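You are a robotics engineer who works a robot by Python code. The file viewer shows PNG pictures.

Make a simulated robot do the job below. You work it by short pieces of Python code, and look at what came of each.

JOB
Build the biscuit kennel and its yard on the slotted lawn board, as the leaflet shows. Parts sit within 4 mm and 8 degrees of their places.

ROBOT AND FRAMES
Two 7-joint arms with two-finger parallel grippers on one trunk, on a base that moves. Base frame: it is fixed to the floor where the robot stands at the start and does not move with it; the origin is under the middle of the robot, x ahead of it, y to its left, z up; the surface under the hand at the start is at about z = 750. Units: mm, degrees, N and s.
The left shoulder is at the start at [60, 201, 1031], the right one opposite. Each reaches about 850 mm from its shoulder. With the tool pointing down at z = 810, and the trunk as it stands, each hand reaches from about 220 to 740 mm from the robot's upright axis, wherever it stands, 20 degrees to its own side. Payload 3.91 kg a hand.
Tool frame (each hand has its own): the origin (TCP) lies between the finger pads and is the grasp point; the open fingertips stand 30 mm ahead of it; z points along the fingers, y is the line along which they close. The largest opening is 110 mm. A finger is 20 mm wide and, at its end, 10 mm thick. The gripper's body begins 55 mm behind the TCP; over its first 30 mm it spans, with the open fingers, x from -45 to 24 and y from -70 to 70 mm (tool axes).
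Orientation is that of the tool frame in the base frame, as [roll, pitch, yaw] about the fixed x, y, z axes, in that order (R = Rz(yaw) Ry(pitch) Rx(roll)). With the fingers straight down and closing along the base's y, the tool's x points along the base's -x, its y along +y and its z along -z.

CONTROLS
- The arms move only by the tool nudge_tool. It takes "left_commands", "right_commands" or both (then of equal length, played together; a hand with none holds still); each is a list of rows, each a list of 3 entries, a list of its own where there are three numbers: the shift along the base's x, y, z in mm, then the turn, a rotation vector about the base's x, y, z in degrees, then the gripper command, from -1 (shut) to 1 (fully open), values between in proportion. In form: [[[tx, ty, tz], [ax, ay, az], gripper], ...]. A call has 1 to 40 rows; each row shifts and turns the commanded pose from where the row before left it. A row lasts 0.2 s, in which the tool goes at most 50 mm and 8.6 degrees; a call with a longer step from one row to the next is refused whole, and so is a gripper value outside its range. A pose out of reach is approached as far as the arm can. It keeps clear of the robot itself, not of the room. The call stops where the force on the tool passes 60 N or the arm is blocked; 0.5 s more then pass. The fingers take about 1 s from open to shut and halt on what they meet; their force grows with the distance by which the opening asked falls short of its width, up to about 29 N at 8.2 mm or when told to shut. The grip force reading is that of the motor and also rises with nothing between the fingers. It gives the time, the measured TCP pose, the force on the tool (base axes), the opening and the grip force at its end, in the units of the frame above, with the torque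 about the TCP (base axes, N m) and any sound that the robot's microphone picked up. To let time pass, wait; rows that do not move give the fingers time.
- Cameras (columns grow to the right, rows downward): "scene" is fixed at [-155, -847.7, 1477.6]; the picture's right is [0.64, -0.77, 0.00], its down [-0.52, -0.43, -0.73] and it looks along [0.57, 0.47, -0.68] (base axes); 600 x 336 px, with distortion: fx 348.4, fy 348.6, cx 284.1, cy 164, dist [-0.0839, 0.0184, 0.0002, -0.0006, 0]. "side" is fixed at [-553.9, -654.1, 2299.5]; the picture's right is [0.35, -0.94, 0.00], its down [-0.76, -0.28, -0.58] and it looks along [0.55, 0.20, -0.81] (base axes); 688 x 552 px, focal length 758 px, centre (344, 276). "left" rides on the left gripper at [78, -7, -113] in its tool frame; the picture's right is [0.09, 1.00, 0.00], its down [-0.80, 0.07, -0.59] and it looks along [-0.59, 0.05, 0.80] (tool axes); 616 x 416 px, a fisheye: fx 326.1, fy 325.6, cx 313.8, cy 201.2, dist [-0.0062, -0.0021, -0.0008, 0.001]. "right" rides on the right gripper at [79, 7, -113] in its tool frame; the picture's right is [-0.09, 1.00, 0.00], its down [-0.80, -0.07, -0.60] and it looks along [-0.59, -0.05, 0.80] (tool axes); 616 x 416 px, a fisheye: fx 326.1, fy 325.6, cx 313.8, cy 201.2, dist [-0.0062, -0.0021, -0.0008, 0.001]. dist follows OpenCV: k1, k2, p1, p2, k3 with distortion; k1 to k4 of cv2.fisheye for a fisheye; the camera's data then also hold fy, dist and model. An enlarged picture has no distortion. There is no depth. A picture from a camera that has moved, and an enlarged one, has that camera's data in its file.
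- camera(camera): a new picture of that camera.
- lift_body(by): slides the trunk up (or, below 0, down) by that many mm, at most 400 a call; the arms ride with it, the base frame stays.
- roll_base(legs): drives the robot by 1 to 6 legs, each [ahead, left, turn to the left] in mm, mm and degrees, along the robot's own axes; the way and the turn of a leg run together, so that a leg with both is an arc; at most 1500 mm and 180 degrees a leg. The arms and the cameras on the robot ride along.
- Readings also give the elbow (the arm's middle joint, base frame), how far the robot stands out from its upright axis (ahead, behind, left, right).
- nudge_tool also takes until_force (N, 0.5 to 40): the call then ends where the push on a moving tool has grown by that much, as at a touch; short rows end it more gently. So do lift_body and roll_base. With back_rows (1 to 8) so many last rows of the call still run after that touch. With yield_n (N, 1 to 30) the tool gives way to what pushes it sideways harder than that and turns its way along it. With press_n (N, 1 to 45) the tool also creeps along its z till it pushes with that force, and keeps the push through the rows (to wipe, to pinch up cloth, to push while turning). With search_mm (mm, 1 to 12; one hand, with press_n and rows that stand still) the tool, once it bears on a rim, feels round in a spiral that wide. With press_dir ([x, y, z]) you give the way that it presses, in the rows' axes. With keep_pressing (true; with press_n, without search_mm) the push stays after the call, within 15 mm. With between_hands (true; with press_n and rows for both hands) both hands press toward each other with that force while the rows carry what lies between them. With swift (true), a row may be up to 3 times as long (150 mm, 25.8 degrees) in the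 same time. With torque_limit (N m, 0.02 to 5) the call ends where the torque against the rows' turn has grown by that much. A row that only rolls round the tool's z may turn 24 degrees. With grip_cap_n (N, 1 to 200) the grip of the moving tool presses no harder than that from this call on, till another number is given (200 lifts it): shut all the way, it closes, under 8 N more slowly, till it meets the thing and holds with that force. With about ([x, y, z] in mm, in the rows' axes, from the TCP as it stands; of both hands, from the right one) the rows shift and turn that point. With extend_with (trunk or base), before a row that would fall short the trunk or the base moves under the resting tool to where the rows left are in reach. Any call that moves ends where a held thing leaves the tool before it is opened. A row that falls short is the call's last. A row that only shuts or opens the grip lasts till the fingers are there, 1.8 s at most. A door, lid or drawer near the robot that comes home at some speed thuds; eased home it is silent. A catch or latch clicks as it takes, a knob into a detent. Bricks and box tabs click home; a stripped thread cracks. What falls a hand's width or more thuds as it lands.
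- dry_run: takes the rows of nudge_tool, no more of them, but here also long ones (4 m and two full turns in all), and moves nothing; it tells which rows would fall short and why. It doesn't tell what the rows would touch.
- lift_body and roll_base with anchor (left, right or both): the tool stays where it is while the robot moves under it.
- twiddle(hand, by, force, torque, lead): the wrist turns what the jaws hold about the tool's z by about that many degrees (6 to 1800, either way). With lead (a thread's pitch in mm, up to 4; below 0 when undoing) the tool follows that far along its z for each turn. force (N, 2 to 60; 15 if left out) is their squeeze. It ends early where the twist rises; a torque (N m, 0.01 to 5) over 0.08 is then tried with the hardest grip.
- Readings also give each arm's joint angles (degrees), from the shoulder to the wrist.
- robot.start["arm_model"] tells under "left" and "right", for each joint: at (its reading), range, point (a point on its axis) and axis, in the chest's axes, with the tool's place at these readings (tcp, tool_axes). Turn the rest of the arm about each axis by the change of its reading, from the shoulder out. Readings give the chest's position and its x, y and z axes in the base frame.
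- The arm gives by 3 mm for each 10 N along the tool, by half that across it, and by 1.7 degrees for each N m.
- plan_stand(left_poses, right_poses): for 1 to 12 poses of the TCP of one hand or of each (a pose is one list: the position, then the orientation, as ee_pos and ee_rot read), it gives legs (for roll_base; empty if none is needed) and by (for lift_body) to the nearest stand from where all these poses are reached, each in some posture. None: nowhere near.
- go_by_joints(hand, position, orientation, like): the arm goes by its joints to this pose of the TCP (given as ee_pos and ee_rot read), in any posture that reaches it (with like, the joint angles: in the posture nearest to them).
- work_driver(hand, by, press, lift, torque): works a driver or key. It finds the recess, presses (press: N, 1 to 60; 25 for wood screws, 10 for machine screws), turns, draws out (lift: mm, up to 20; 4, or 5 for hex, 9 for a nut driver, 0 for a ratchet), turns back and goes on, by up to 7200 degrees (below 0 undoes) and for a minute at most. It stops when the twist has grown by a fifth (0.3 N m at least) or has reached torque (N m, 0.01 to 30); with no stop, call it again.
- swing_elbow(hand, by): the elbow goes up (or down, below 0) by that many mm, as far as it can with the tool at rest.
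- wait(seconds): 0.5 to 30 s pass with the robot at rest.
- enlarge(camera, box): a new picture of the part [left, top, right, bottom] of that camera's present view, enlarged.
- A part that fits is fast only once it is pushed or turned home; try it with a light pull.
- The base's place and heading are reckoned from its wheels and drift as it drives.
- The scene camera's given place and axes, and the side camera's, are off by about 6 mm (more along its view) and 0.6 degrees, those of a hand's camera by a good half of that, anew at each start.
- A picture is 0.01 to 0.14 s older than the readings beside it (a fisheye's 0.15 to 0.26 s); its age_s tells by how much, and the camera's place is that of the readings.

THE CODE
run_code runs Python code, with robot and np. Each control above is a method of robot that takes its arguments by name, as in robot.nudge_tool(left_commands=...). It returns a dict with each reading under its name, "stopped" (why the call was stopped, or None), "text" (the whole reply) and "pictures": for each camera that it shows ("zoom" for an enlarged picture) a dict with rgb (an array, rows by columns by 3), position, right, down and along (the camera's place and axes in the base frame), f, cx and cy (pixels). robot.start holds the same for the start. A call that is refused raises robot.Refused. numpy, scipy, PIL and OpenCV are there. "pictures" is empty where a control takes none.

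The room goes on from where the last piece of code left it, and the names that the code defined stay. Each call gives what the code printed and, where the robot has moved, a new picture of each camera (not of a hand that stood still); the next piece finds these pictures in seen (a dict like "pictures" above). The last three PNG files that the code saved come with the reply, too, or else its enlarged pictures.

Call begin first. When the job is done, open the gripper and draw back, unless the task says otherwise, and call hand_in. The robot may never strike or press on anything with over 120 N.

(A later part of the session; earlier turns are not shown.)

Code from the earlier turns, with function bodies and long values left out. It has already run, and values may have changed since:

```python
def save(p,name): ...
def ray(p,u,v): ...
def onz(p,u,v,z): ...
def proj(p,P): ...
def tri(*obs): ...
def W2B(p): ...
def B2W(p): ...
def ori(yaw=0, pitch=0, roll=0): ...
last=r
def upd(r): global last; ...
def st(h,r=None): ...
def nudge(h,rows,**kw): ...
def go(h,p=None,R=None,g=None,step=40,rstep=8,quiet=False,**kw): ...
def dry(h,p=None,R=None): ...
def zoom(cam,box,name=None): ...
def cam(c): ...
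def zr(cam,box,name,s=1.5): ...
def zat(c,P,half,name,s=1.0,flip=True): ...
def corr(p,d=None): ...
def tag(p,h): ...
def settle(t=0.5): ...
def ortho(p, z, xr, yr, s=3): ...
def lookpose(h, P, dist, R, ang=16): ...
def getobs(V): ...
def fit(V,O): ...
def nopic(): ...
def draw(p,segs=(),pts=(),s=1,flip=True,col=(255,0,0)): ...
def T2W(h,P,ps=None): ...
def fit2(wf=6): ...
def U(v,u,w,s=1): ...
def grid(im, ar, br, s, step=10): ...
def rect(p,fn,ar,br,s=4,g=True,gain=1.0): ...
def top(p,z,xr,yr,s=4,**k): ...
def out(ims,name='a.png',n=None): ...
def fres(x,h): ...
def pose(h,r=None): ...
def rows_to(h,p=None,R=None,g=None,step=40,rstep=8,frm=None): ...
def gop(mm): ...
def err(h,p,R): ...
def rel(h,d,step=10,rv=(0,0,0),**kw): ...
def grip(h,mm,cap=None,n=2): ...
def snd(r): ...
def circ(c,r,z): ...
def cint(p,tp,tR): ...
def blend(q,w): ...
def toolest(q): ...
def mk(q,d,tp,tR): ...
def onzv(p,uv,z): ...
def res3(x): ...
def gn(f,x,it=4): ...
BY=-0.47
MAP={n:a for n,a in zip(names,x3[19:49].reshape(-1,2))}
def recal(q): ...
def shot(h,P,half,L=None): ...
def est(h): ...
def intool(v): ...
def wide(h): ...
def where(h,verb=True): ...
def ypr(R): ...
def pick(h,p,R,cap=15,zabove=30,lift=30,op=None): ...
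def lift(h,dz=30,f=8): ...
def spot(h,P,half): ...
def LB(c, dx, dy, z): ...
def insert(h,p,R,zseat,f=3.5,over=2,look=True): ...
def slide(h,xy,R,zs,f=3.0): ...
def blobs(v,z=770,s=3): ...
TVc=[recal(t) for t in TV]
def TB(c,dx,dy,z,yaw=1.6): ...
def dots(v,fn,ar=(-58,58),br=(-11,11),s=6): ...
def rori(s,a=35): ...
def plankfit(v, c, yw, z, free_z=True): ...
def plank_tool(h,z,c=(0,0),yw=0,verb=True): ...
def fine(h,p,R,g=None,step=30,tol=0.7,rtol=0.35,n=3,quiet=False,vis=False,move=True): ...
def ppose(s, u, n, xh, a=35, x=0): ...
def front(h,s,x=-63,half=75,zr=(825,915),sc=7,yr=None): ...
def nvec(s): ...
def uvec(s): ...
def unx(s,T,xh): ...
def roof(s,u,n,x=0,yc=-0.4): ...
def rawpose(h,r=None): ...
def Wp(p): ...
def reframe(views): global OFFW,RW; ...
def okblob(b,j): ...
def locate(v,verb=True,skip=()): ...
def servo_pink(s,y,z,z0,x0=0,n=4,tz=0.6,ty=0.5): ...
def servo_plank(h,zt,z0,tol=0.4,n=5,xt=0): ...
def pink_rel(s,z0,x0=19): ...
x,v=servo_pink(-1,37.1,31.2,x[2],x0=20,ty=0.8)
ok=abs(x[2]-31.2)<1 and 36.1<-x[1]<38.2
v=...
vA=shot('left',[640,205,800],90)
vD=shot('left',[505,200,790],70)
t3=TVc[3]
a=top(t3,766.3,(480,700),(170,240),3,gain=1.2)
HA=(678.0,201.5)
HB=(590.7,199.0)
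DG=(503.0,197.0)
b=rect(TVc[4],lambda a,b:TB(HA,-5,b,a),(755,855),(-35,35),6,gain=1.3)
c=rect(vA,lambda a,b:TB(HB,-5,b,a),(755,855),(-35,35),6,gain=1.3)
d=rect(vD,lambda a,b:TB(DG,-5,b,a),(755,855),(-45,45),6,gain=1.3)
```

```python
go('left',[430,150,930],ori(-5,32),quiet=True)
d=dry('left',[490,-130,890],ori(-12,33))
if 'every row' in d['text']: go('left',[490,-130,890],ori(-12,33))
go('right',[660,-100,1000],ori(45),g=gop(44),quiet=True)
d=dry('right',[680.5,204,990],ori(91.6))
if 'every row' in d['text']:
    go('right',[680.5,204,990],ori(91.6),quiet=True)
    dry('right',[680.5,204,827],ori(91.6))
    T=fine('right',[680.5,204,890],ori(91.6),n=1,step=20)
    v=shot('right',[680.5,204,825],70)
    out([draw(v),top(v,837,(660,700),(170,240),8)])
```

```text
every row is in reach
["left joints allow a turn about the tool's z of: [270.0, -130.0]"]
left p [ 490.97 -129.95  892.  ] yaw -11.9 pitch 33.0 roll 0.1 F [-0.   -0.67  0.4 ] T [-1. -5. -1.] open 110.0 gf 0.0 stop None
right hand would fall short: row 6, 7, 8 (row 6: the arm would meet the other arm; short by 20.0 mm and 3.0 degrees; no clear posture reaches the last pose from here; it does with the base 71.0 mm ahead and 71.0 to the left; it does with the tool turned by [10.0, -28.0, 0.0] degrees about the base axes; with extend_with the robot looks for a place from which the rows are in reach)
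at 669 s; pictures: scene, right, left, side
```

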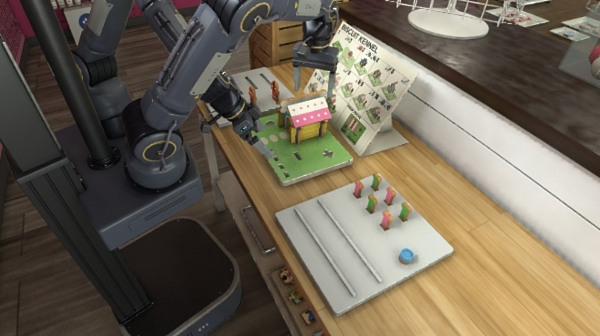

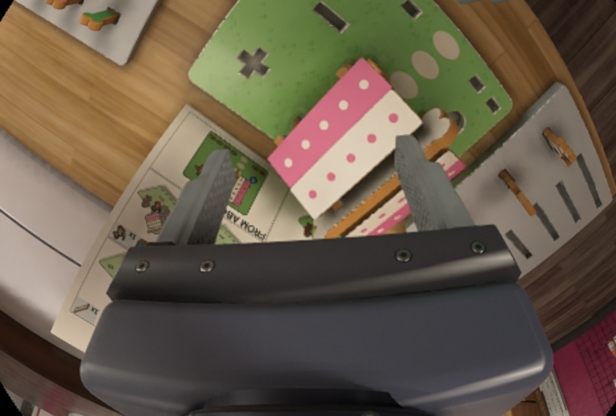

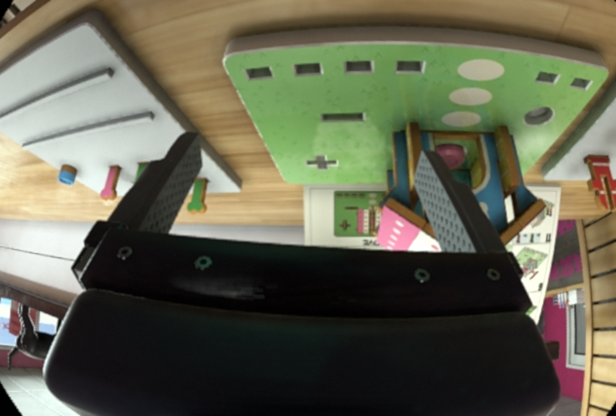

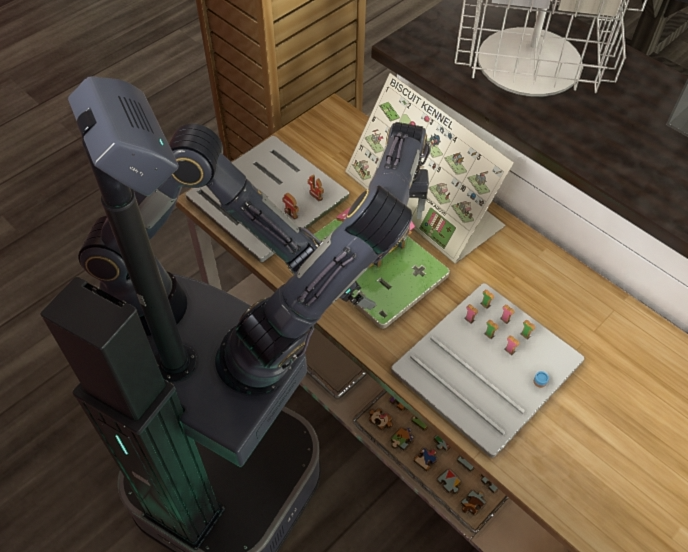

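```python
def lpark():
    go('left',[440,100,935],ori(-5,30),quiet=True); go('left',[380,400,980],ori(0,15),quiet=True)
def lspot(p=(490,-130,890),R=None):
    go('left',[440,100,935],ori(-5,30),quiet=True); R=ori(-12,33) if R is None else R
    d=robot.dry_run(left_commands=rows_to('left',p,R))
    if 'every row' in d['text']: go('left',p,R,quiet=True)
    else: print(d['text'])
def sgo(h,p,R,**k):
    d=robot.dry_run(**{h+'_commands':rows_to(h,p,R)[:40]})
    if 'every row' not in d['text']: raise Exception(d['text'])
    r=go(h,p,R,quiet=True,**k)
    if r['stopped']: raise Exception(r['stopped'])
lpark()
sgo('right',[670,130,985],ori(91.6))
sgo('right',[680.5,204,930],ori(91.6))
dry('right',[680.5,204,827],ori(91.6))
T=fine('right',[680.5,204,885],ori(91.6),n=1,step=20)
v=shot('right',[680.5,204,825],70)
out([draw(v),top(v,837,(660,700),(170,240),8)])
```

```text
every row is in reach
right at [680.4  202.82 885.78] ypr [91.49 -0.1   0.09] err [-0.1  -1.18  0.78] tries 1 open 44.3
at 682 s; pictures: scene, right, left, side, a.png
```

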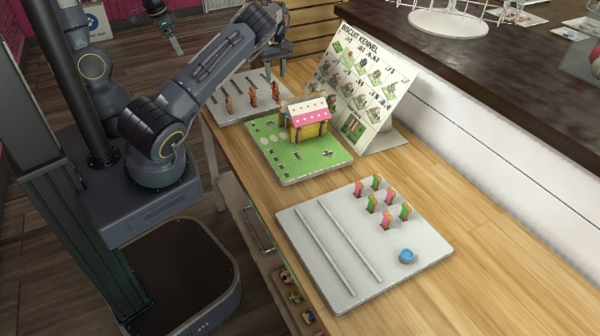

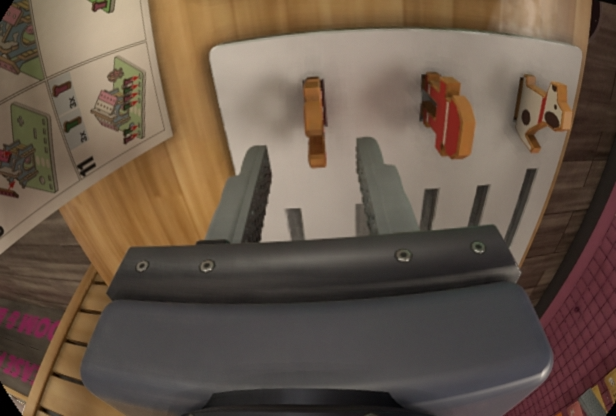

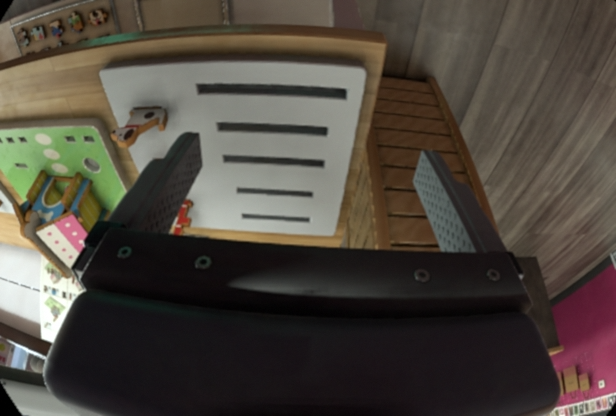

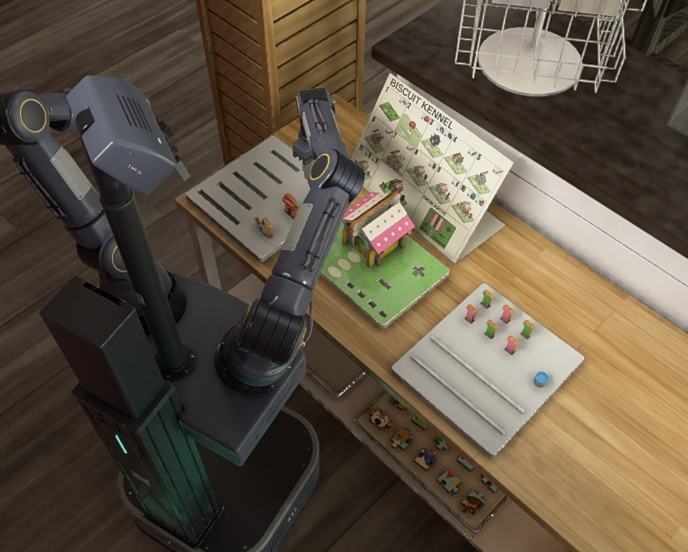

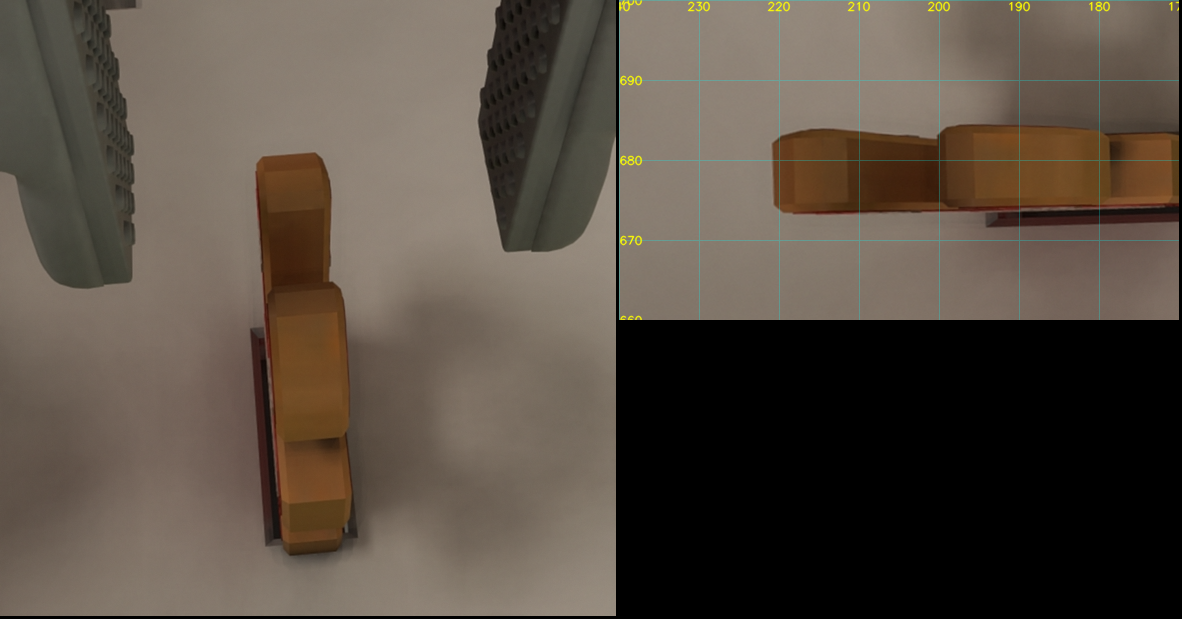

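```python
Tg=pick('right',[679.3,205.3,827],ori(91.6),cap=12)
r=lift('right',25)
if not r['stopped']:
    sgo('right',[679,205,930],ori(91.6),step=20)
    sgo('right',[670,150,1010],ori(91.6),step=25)
    sgo('right',[690,-156,1010],ori(90+BY),step=30)
    T=fine('right',[*MAP['cross'],853],ori(90+BY),vis=True,step=20,tol=0.6)
    lspot()
    v=spot('left',[695,-156,790],60)
    v2=spot('right',[695,-156,790],70)
    out([rect(v,lambda a,b:LB(MAP['cross'],-5,b,a),(755,840),(-35,35),7,gain=1.2),draw(v2)])
```

```text
right at [680.37 204.78 828.27] ypr [91.52  0.03 -0.03] err [ 1.07 -0.52  1.27] tries 2 open 44.3
right p [680.21 205.28 828.6 ] yaw 91.5 pitch -0.1 roll 0.1 F [ 1.11 -0.68  2.3 ] T [-0. -4. -1.] open 9.8 gf 17.7 stop None
gripped at [679.89 204.8  828.44] [91.5  -0.08  0.06] mean F [ 0.07 -0.11  2.32]
right p [680.74 204.43 852.2 ] yaw 91.4 pitch -0.1 roll 0.2 F [-0.32 -0.49  0.  ] T [ 1. -3.  2.] open 9.8 gf 17.6 stop None
mean F [ 0.01  0.22 -0.64]
right at [ 698.51 -155.95  853.  ] ypr [89.29  0.16  0.07] err [-0.08  0.21 -0.  ] tries 2 open 9.8
locate 7 corr [-0.78 -0.26 -0.28] rms 0.09
locate 2 corr [ 0.61 -0.97 -0.31] rms 0.04
at 710 s; pictures: scene, right, left, side, a.png
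```

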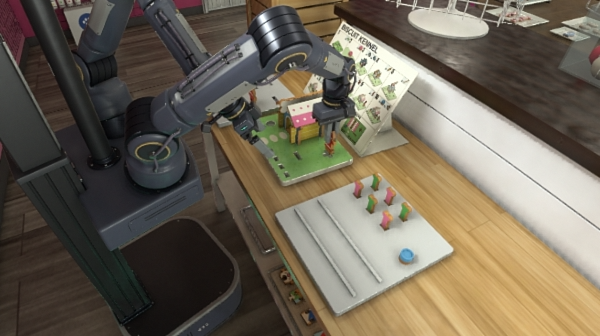

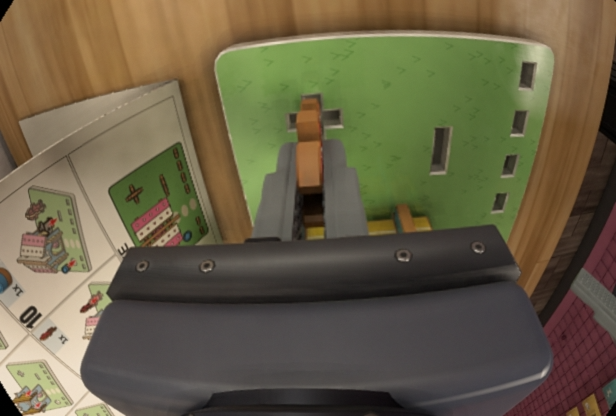

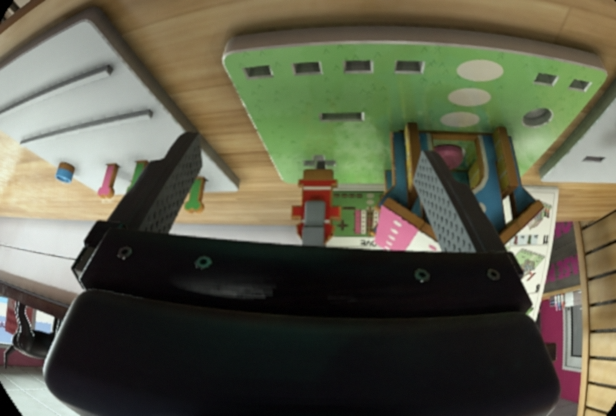

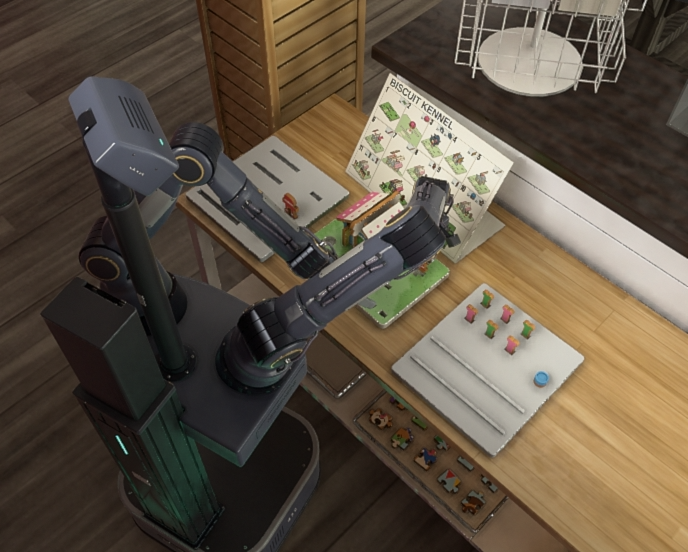

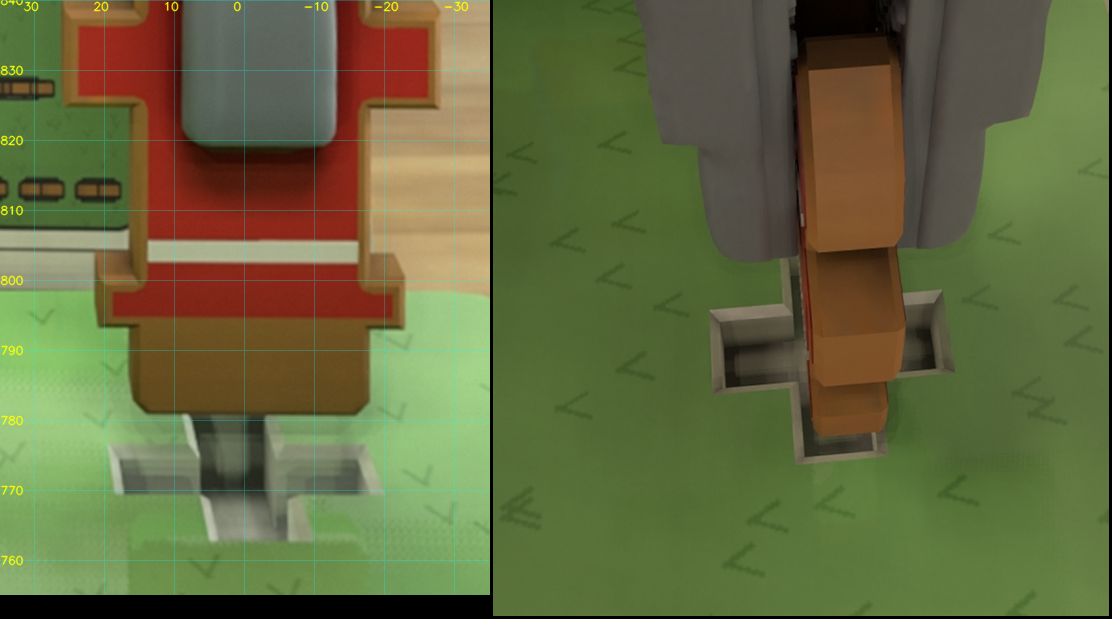

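```python
SKIP={'bed','front','back','cross'}
T=insert('right',[MAP['cross'][0],MAP['cross'][1]+0.9,845],ori(90+BY),830.5,f=3)
v=spot('left',[695,-156,790],60)
out([rect(v,lambda a,b:LB(MAP['cross'],-5,b,a),(755,840),(-35,35),6,gain=1.2)])
if T[0][2]<832.5:
    grip('right',30,n=4); r=rel('right',[0,0,55],step=8,until_force=4)
```

```text
right at [ 698.52 -155.48  844.48] ypr [89.45  0.21  0.01] err [-0.06 -0.22 -0.52] tries 3 open 9.8
STOPPED: stopped in row 5 (right hand): the force on the tool changed by as much as was asked; the commanded pose now lies on the row's line, as far along as the tool got
now [ 698.89 -155.32  841.51] [89.42  0.18 -0.04] above seat 11.0 mean F [-0.48  0.16 -0.37]
locate 7 corr [-0.89 -0.26 -0.42] rms 0.09
at 716 s; pictures: scene, right, side, a.png
```

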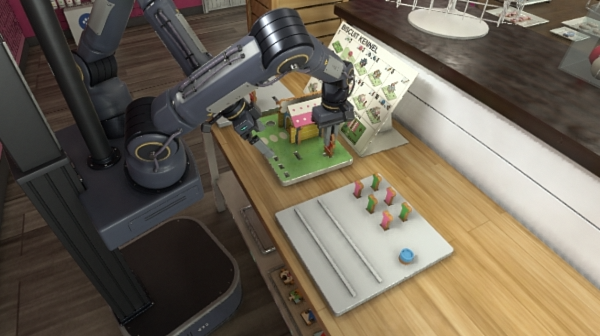

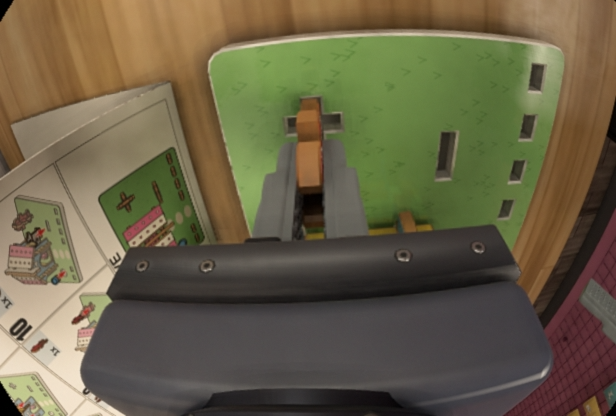

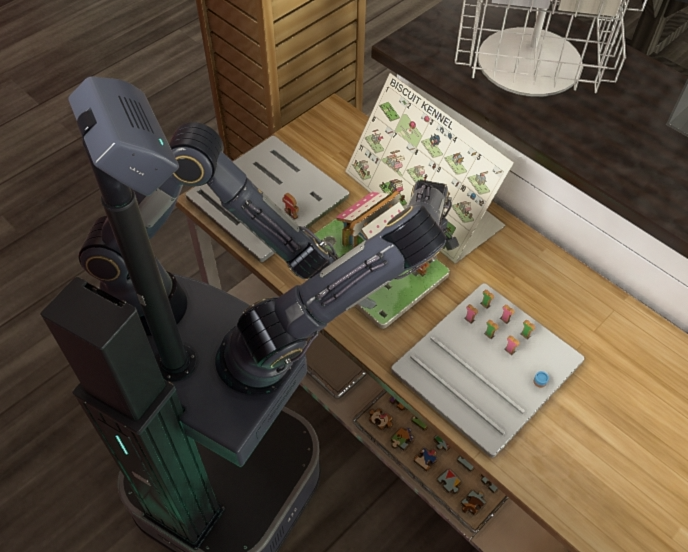

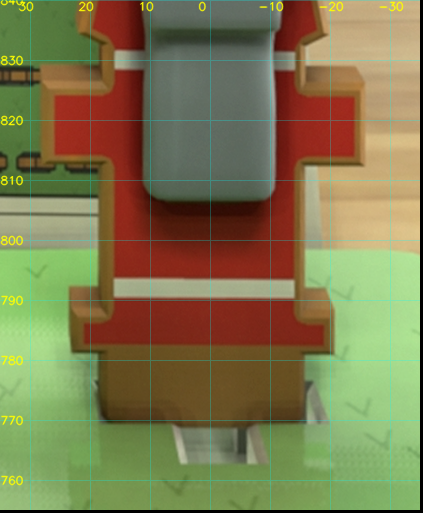

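```python
def redc(v,c,z0,z1,ch='red',w=30):
    im=rect(v,lambda a,b:LB(c,-5,b,a),(z0,z1),(-w,w),8,g=False).astype(float)
    m={'red':(im[...,0]>2.6*im[...,1]),'pink':(im[...,0]>1.6*im[...,1])&(im[...,2]>im[...,1]*0.95),'green':(im[...,1]>1.5*im[...,0])}[ch]
    j=np.nonzero(m.mean(0)>0.6)[0]; return w-(j.min()+j.max()+1)/16,(j.max()-j.min()+1)/8
print(redc(v,MAP['cross'],797,803))
rel('right',[0,-1.0,0.5]); v=spot('left',[695,-156,790],60); print(redc(v,MAP['cross'],797,803))
r=rel('right',[0,0,-13.5],step=2,until_force=3); T=where('right')['T']; print(T[0],B2W(last['right_mean force']))
v=spot('left',[695,-156,790],60)
out([rect(v,lambda a,b:LB(MAP['cross'],-5,b,a),(755,840),(-35,35),6,gain=1.2)])
if T[0][2]<832.5:
    grip('right',30,n=4); r=rel('right',[0,0,55],step=8,until_force=4)
```

```text
(np.float64(0.9375), np.float64(29.625))
locate 7 corr [-0.85 -0.27 -0.4 ] rms 0.07
(np.float64(-0.0625), np.float64(29.625))
STOPPED: stopped in row 7 (right hand): the force on the tool changed by as much as was asked; the commanded pose now lies on the row's line, as far along as the tool got
locate 2 corr [ 1.24 -0.3  -0.11] rms 0.02
[ 698.82 -156.33  831.7 ] [-0.39  0.48  0.86]
locate 7 corr [-0.86 -0.31 -0.38] rms 0.08
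at 725 s; pictures: scene, right, side, a.png
```

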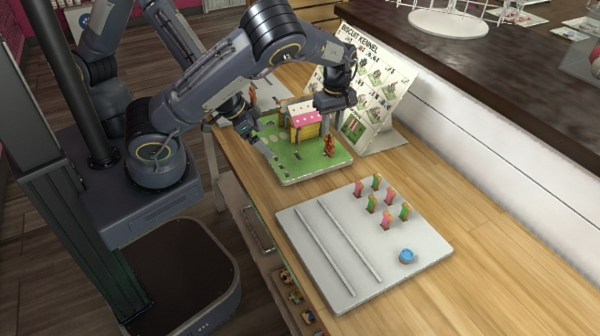

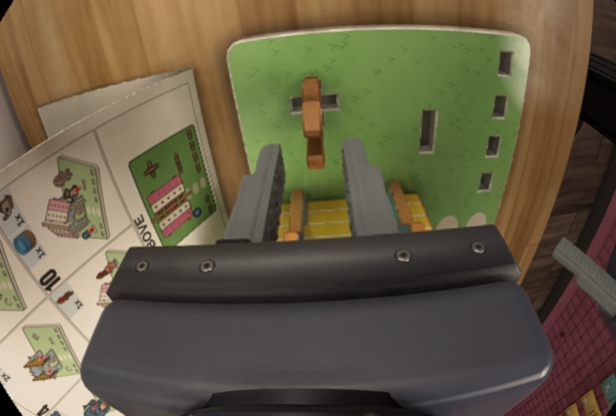

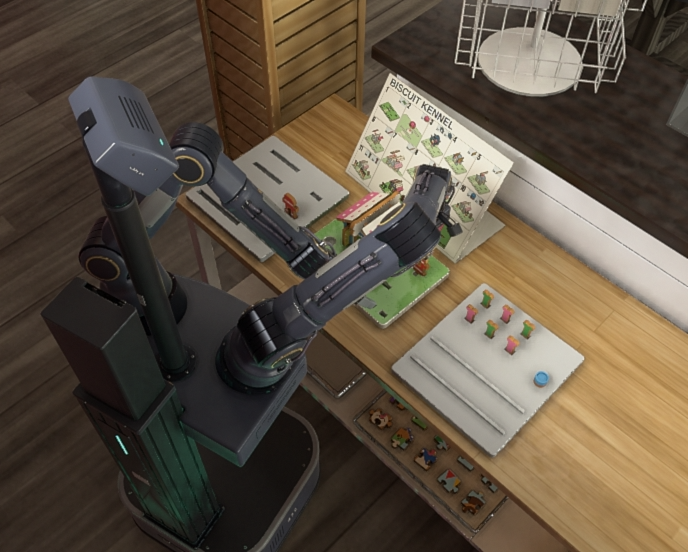

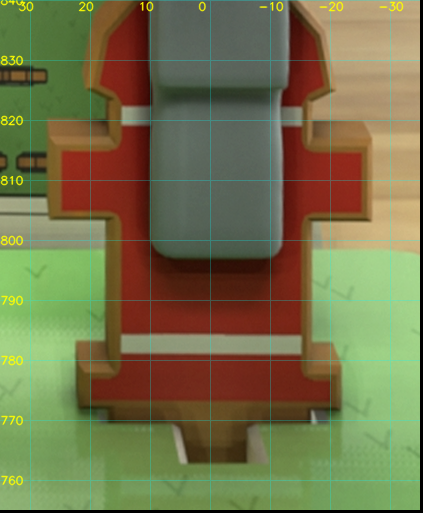

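```python
go('right',[690,-156,990],ori(60),quiet=True)
lpark()
sgo('right',[600,130,995],ori(1.6),g=gop(76))
sgo('right',[590.7,204,930],ori(1.6))
T=fine('right',[590.7,204,880],ori(1.6),n=1,step=20)
v=shot('right',[590.7,204,815],70)
out([draw(v),top(v,838,(570,610),(170,240),8),rect(v,lambda a,b:TB((590.7,204),-5,b,a),(760,845),(-35,35),6)])
```

```text
right at [590.86 204.12 879.75] ypr [ 1.54  0.34 -0.23] err [ 0.16  0.12 -0.25] tries 1 open 75.7
at 737 s; pictures: scene, right, left, side, a.png
```

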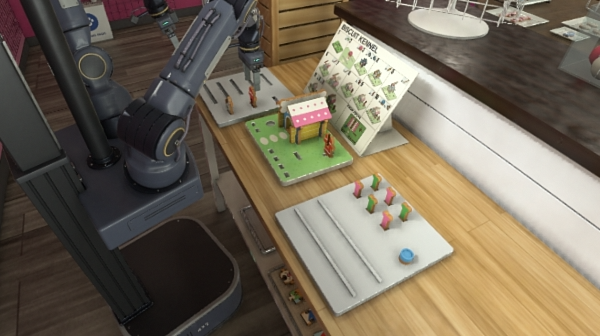

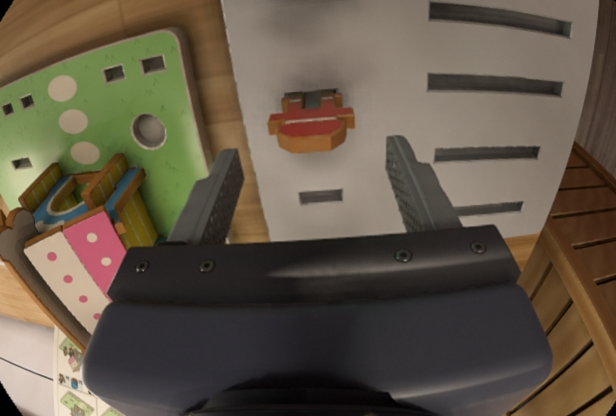

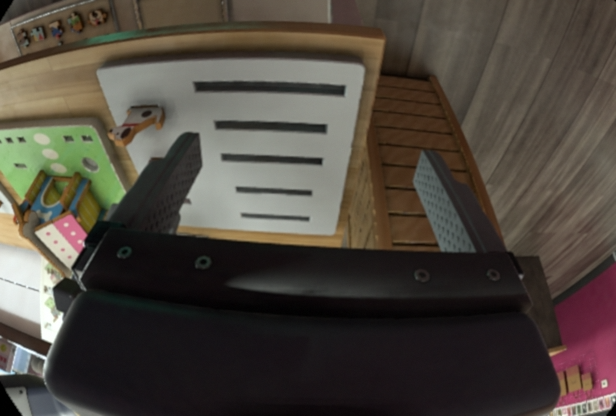

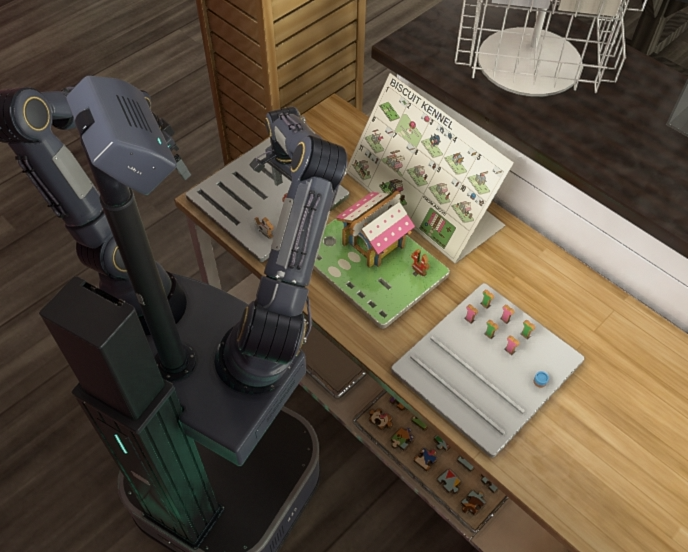

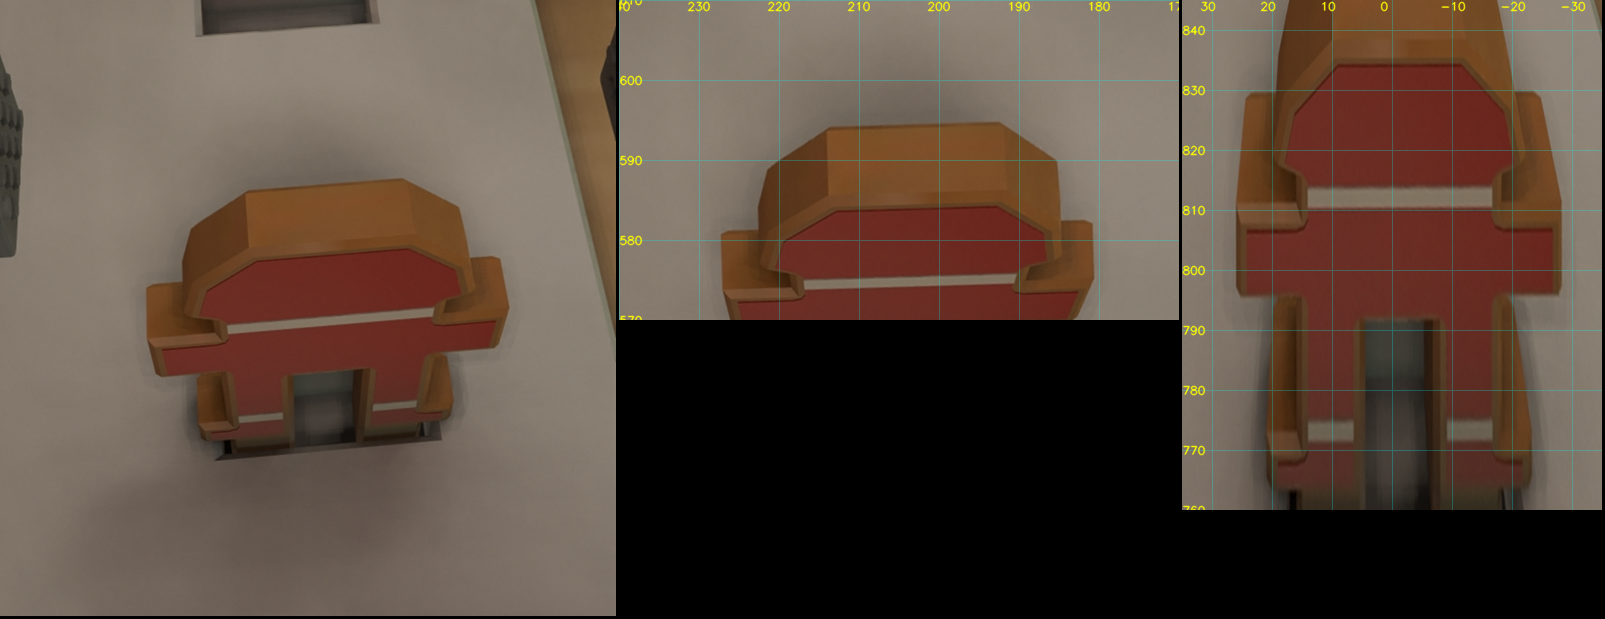

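```python
Tg=pick('right',[589.5,202.8,824],ori(1.6),cap=14)
vh0=intool(shot('right',T2W('right',[5,0,20]),90))
r=lift('right',25)
if not r['stopped']:
    sgo('right',[590,203,930],ori(1.6),step=20)
    sgo('right',[600,150,1010],ori(20),step=25)
    sgo('right',[690,-156,1010],ori(90+BY),step=30)
    T=fine('right',[*MAP['cross'],885],ori(90+BY),vis=True,step=20,tol=0.6) if False else fine('right',[*MAP['cross'],922],ori(90+BY),vis=True,step=20,tol=0.6)
    lspot((490,-140,890),ori(-6,35))
    v=spot('left',[690,-156,850],75)
    vh=intool(shot('right',T2W('right',[5,0,20]),90))
    out([rect(v,lambda a,b:LB(MAP['cross'],-5,b,a),(790,900),(-35,35),5.6,gain=1.2),draw(vh0),draw(vh)])
```

```text
right at [589.92 202.44 824.43] ypr [ 1.85 -0.18 -0.05] err [ 0.42 -0.36  0.43] tries 1 open 75.7
right p [590.98 202.46 824.5 ] yaw 1.8 pitch -0.2 roll -0.2 F [-0.4  -0.09  0.2 ] T [-1.  3. -3.] open 53.2 gf 13.7 stop None
gripped at [590.21 202.6  824.37] [ 1.85 -0.28 -0.13] mean F [-0.14  0.46  0.36]
right p [588.65 202.65 848.6 ] yaw 1.8 pitch -0.2 roll -0.2 F [-0.32 -0.49 -0.9 ] T [1. 4. 1.] open 53.2 gf 13.8 stop None
mean F [ 0.1   0.22 -0.24]
right at [ 700.08 -156.67  922.69] ypr [89.75 -0.16  0.3 ] err [ 1.5  -0.51  0.69] tries 3 open 53.2
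locate 6 corr [-0.48 -0.7  -0.26] rms 0.10
at 763 s; pictures: scene, right, left, side, a.png
```

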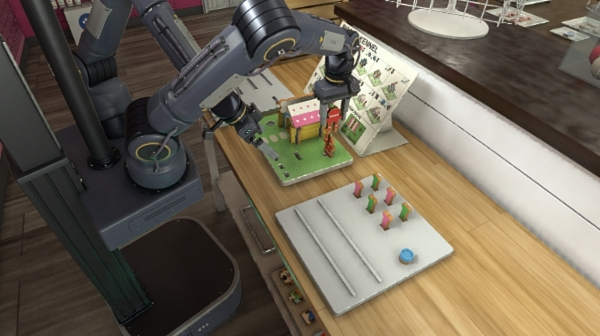

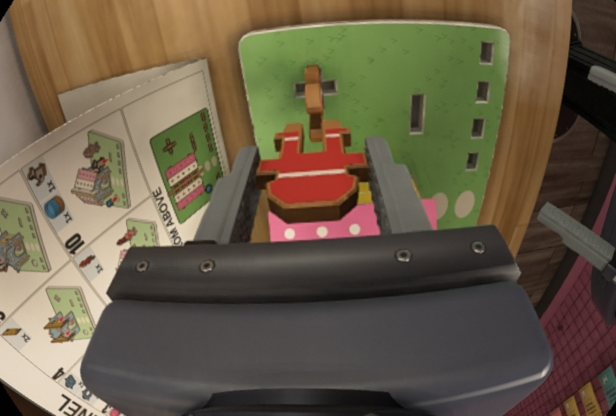

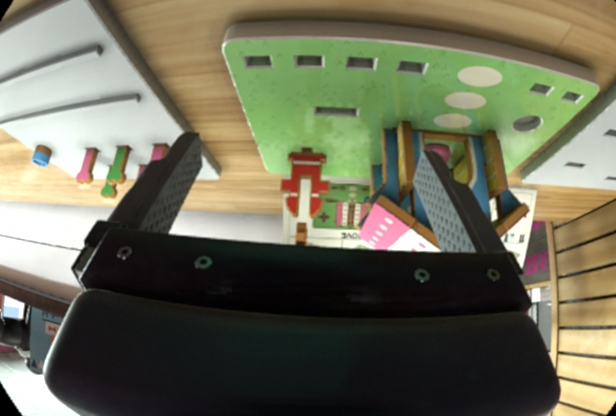

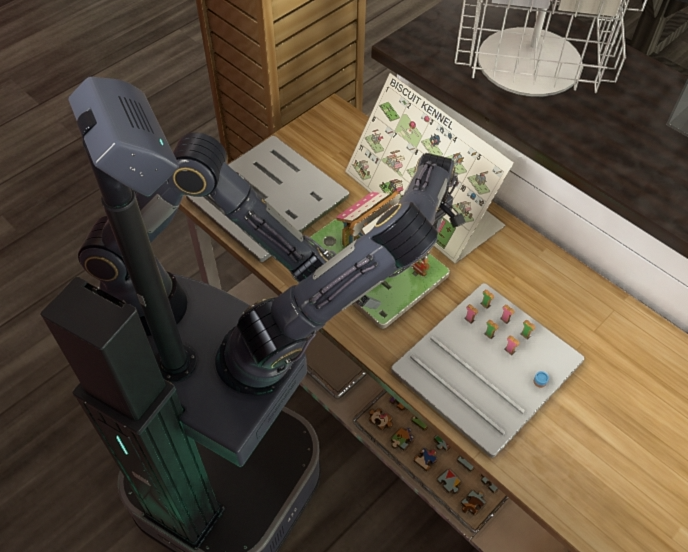

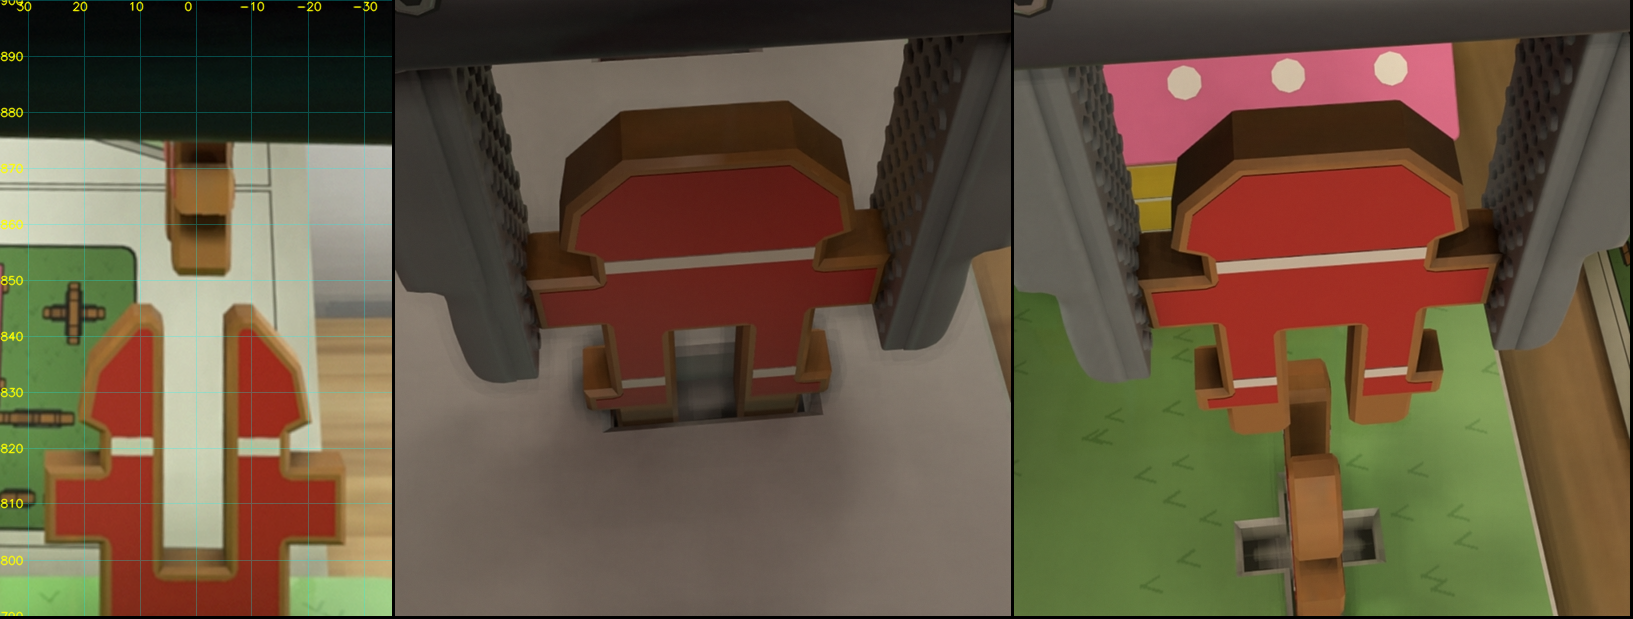

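```python
cx,cy=MAP['cross']
T=fine('right',[cx,cy+0.3,916],ori(90+BY),vis=True,step=4,tol=0.6,n=2)
r=rel('right',[0,0,-38],step=3,until_force=2.5)
T=fine('right',[cx,cy+0.3,877],ori(90+BY),vis=True,move=False,tol=0.6,n=2)
v=spot('left',[690,-156,830],75)
v2=spot('right',[698,-156,820],75)
out([rect(v,lambda a,b:LB(MAP['cross'],-5,b,a),(765,875),(-35,35),5.6,gain=1.2),draw(v2)])
```

```text
right at [ 697.67 -157.08  916.72] ypr [89.24  0.25 -0.17] err [-0.91 -1.22  0.72] tries 2 open 53.2
right at [ 698.42 -155.27  876.58] ypr [89.73 -0.24  0.12] err [-0.16  0.59 -0.42] tries 2 open 53.2
locate 7 corr [-0.46 -0.65 -0.29] rms 0.09
locate 4 corr [ 0.39 -0.6  -0.86] rms 0.14
at 773 s; pictures: scene, right, side, a.png
```

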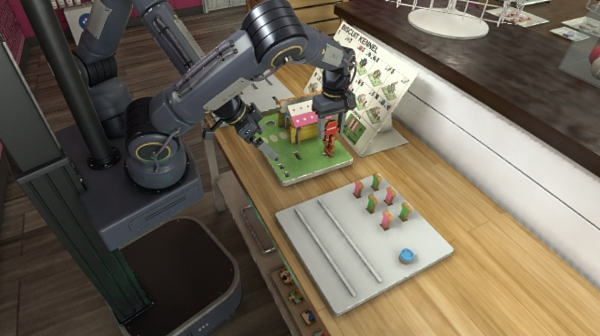

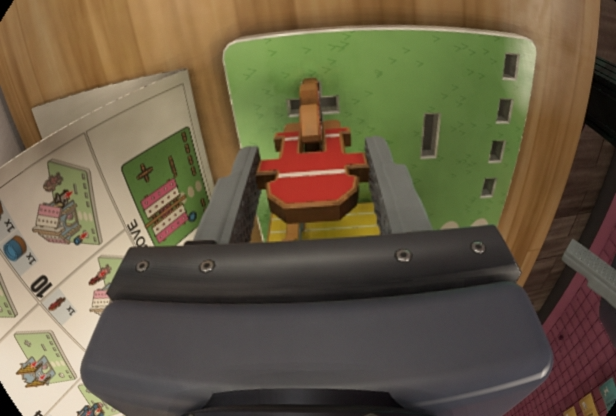

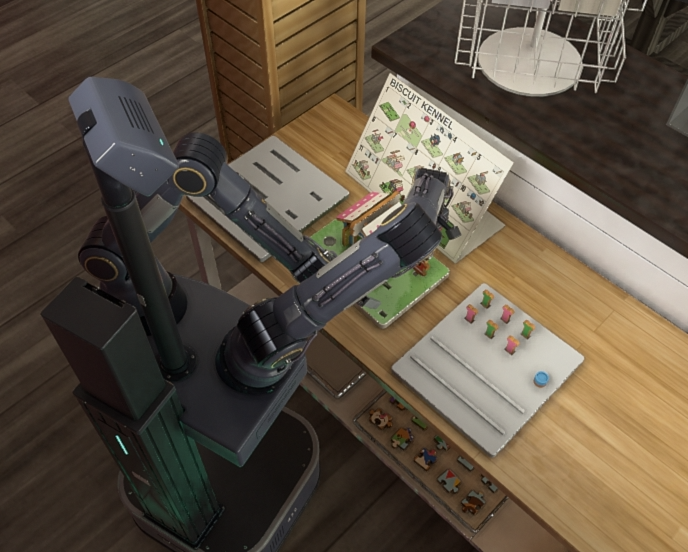

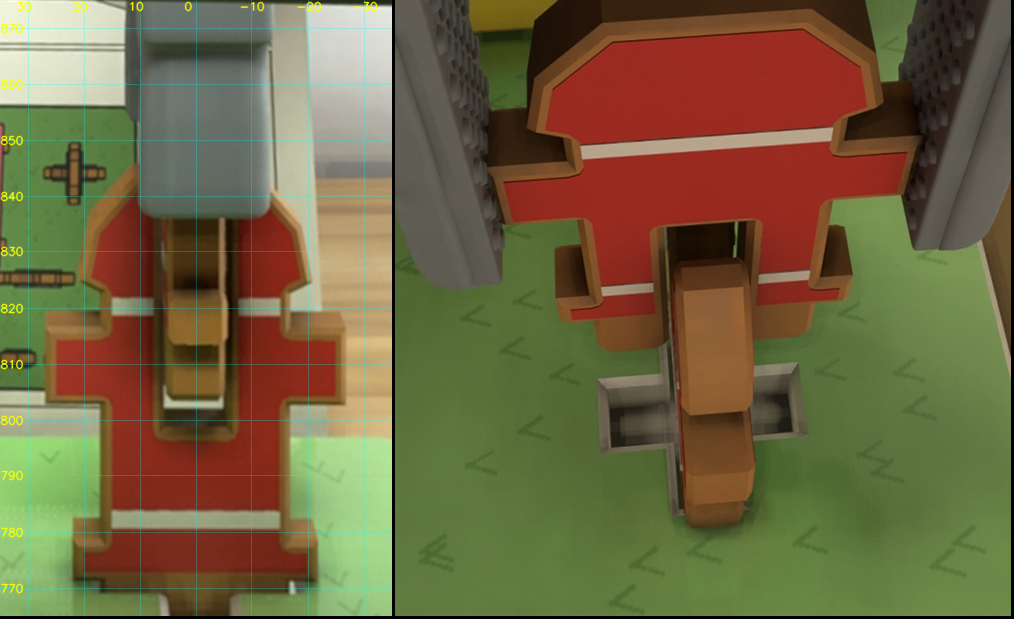

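```python
rel('right',[0,-0.3,0])
r=rel('right',[0,0,-32],step=2.5,until_force=3); T=where('right')['T']; print(T[0]-[cx,cy,0],B2W(last['right_mean force']))
if not r['stopped']:
    r=rel('right',[0,0,826.5-T[0][2]],step=2,until_force=3); T=where('right')['T']; print(T[0]-[cx,cy,0],B2W(last['right_mean force']))
v=spot('left',[690,-156,810],75)
v2=spot('right',[698,-156,810],75)
out([rect(v,lambda a,b:LB(MAP['cross'],-5,b,a),(755,865),(-35,35),5.6,gain=1.2),draw(v2)])
```

```text
locate 2 corr [ 1.01 -0.59 -0.17] rms 0.01
[  0.9   -0.72 844.59] [-0.01 -0.07 -0.11]
STOPPED: stopped in row 6 (right hand): the force on the tool changed by as much as was asked; the commanded pose now lies on the row's line, as far along as the tool got
locate 2 corr [ 0.12 -1.27 -0.01] rms 0.03
[  0.8    0.68 836.38] [-0.54 -0.67  0.59]
locate 7 corr [-0.44 -0.66 -0.31] rms 0.08
locate 2 corr [ 0.53 -0.46  0.08] rms 0.04
at 780 s; pictures: scene, right, side, a.png
```

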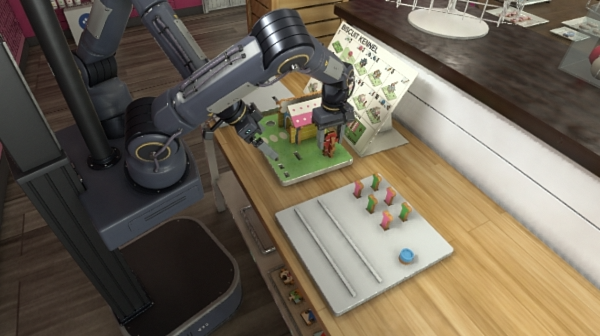

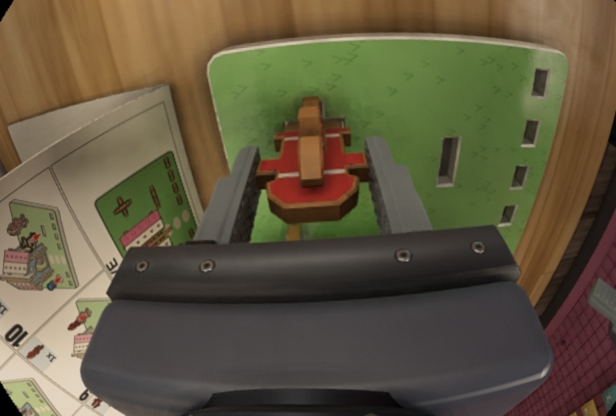

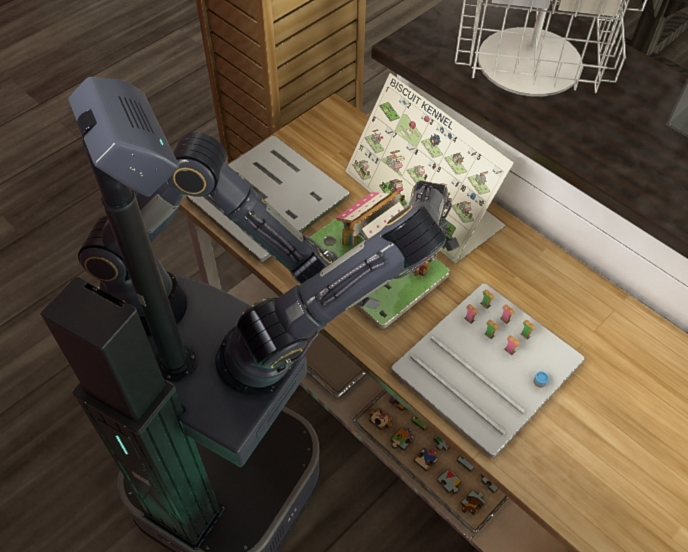

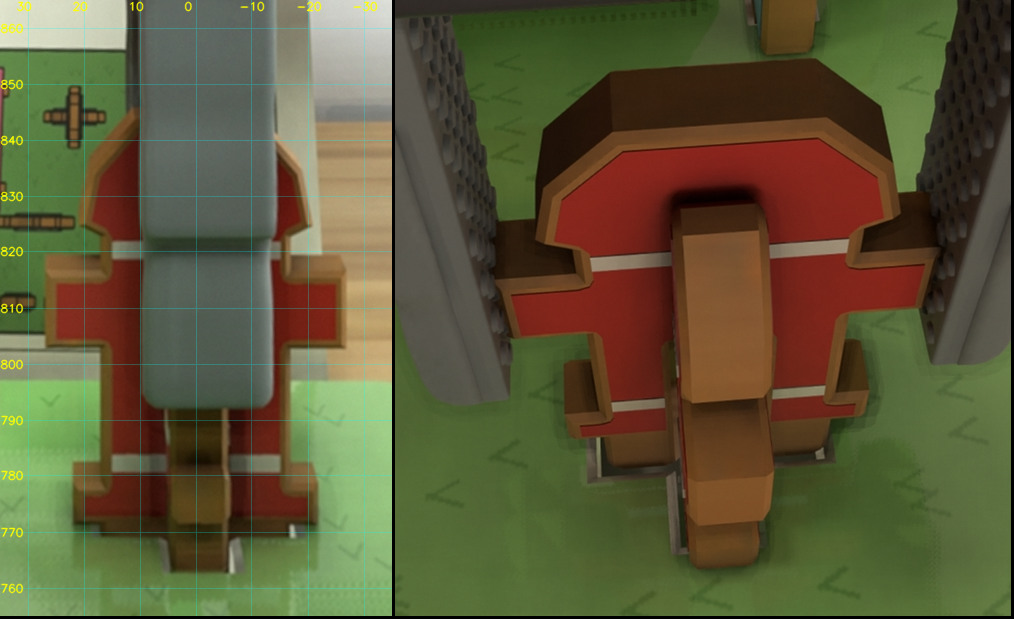

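```python
rel('right',[-0.6,-0.5,0.3])
r=rel('right',[0,0,-10],step=1.5,until_force=3.5); T=where('right')['T']; print(T[0]-[cx,cy,0],B2W(last['right_mean force']))
v=spot('left',[690,-156,810],75)
v2=spot('right',[698,-156,810],75)
out([rect(v,lambda a,b:LB(MAP['cross'],-5,b,a),(755,865),(-35,35),5.6,gain=1.2),draw(v2)])
```

```text
locate 2 corr [ 0.66 -0.38 -0.02] rms 0.03
[ -0.51  -0.87 827.65] [ 0.31  0.54 -0.18]
locate 6 corr [-0.43 -0.71 -0.23] rms 0.08
locate 2 corr [ 0.67 -0.37 -0.01] rms 0.03
at 784 s; pictures: scene, right, side, a.png
```

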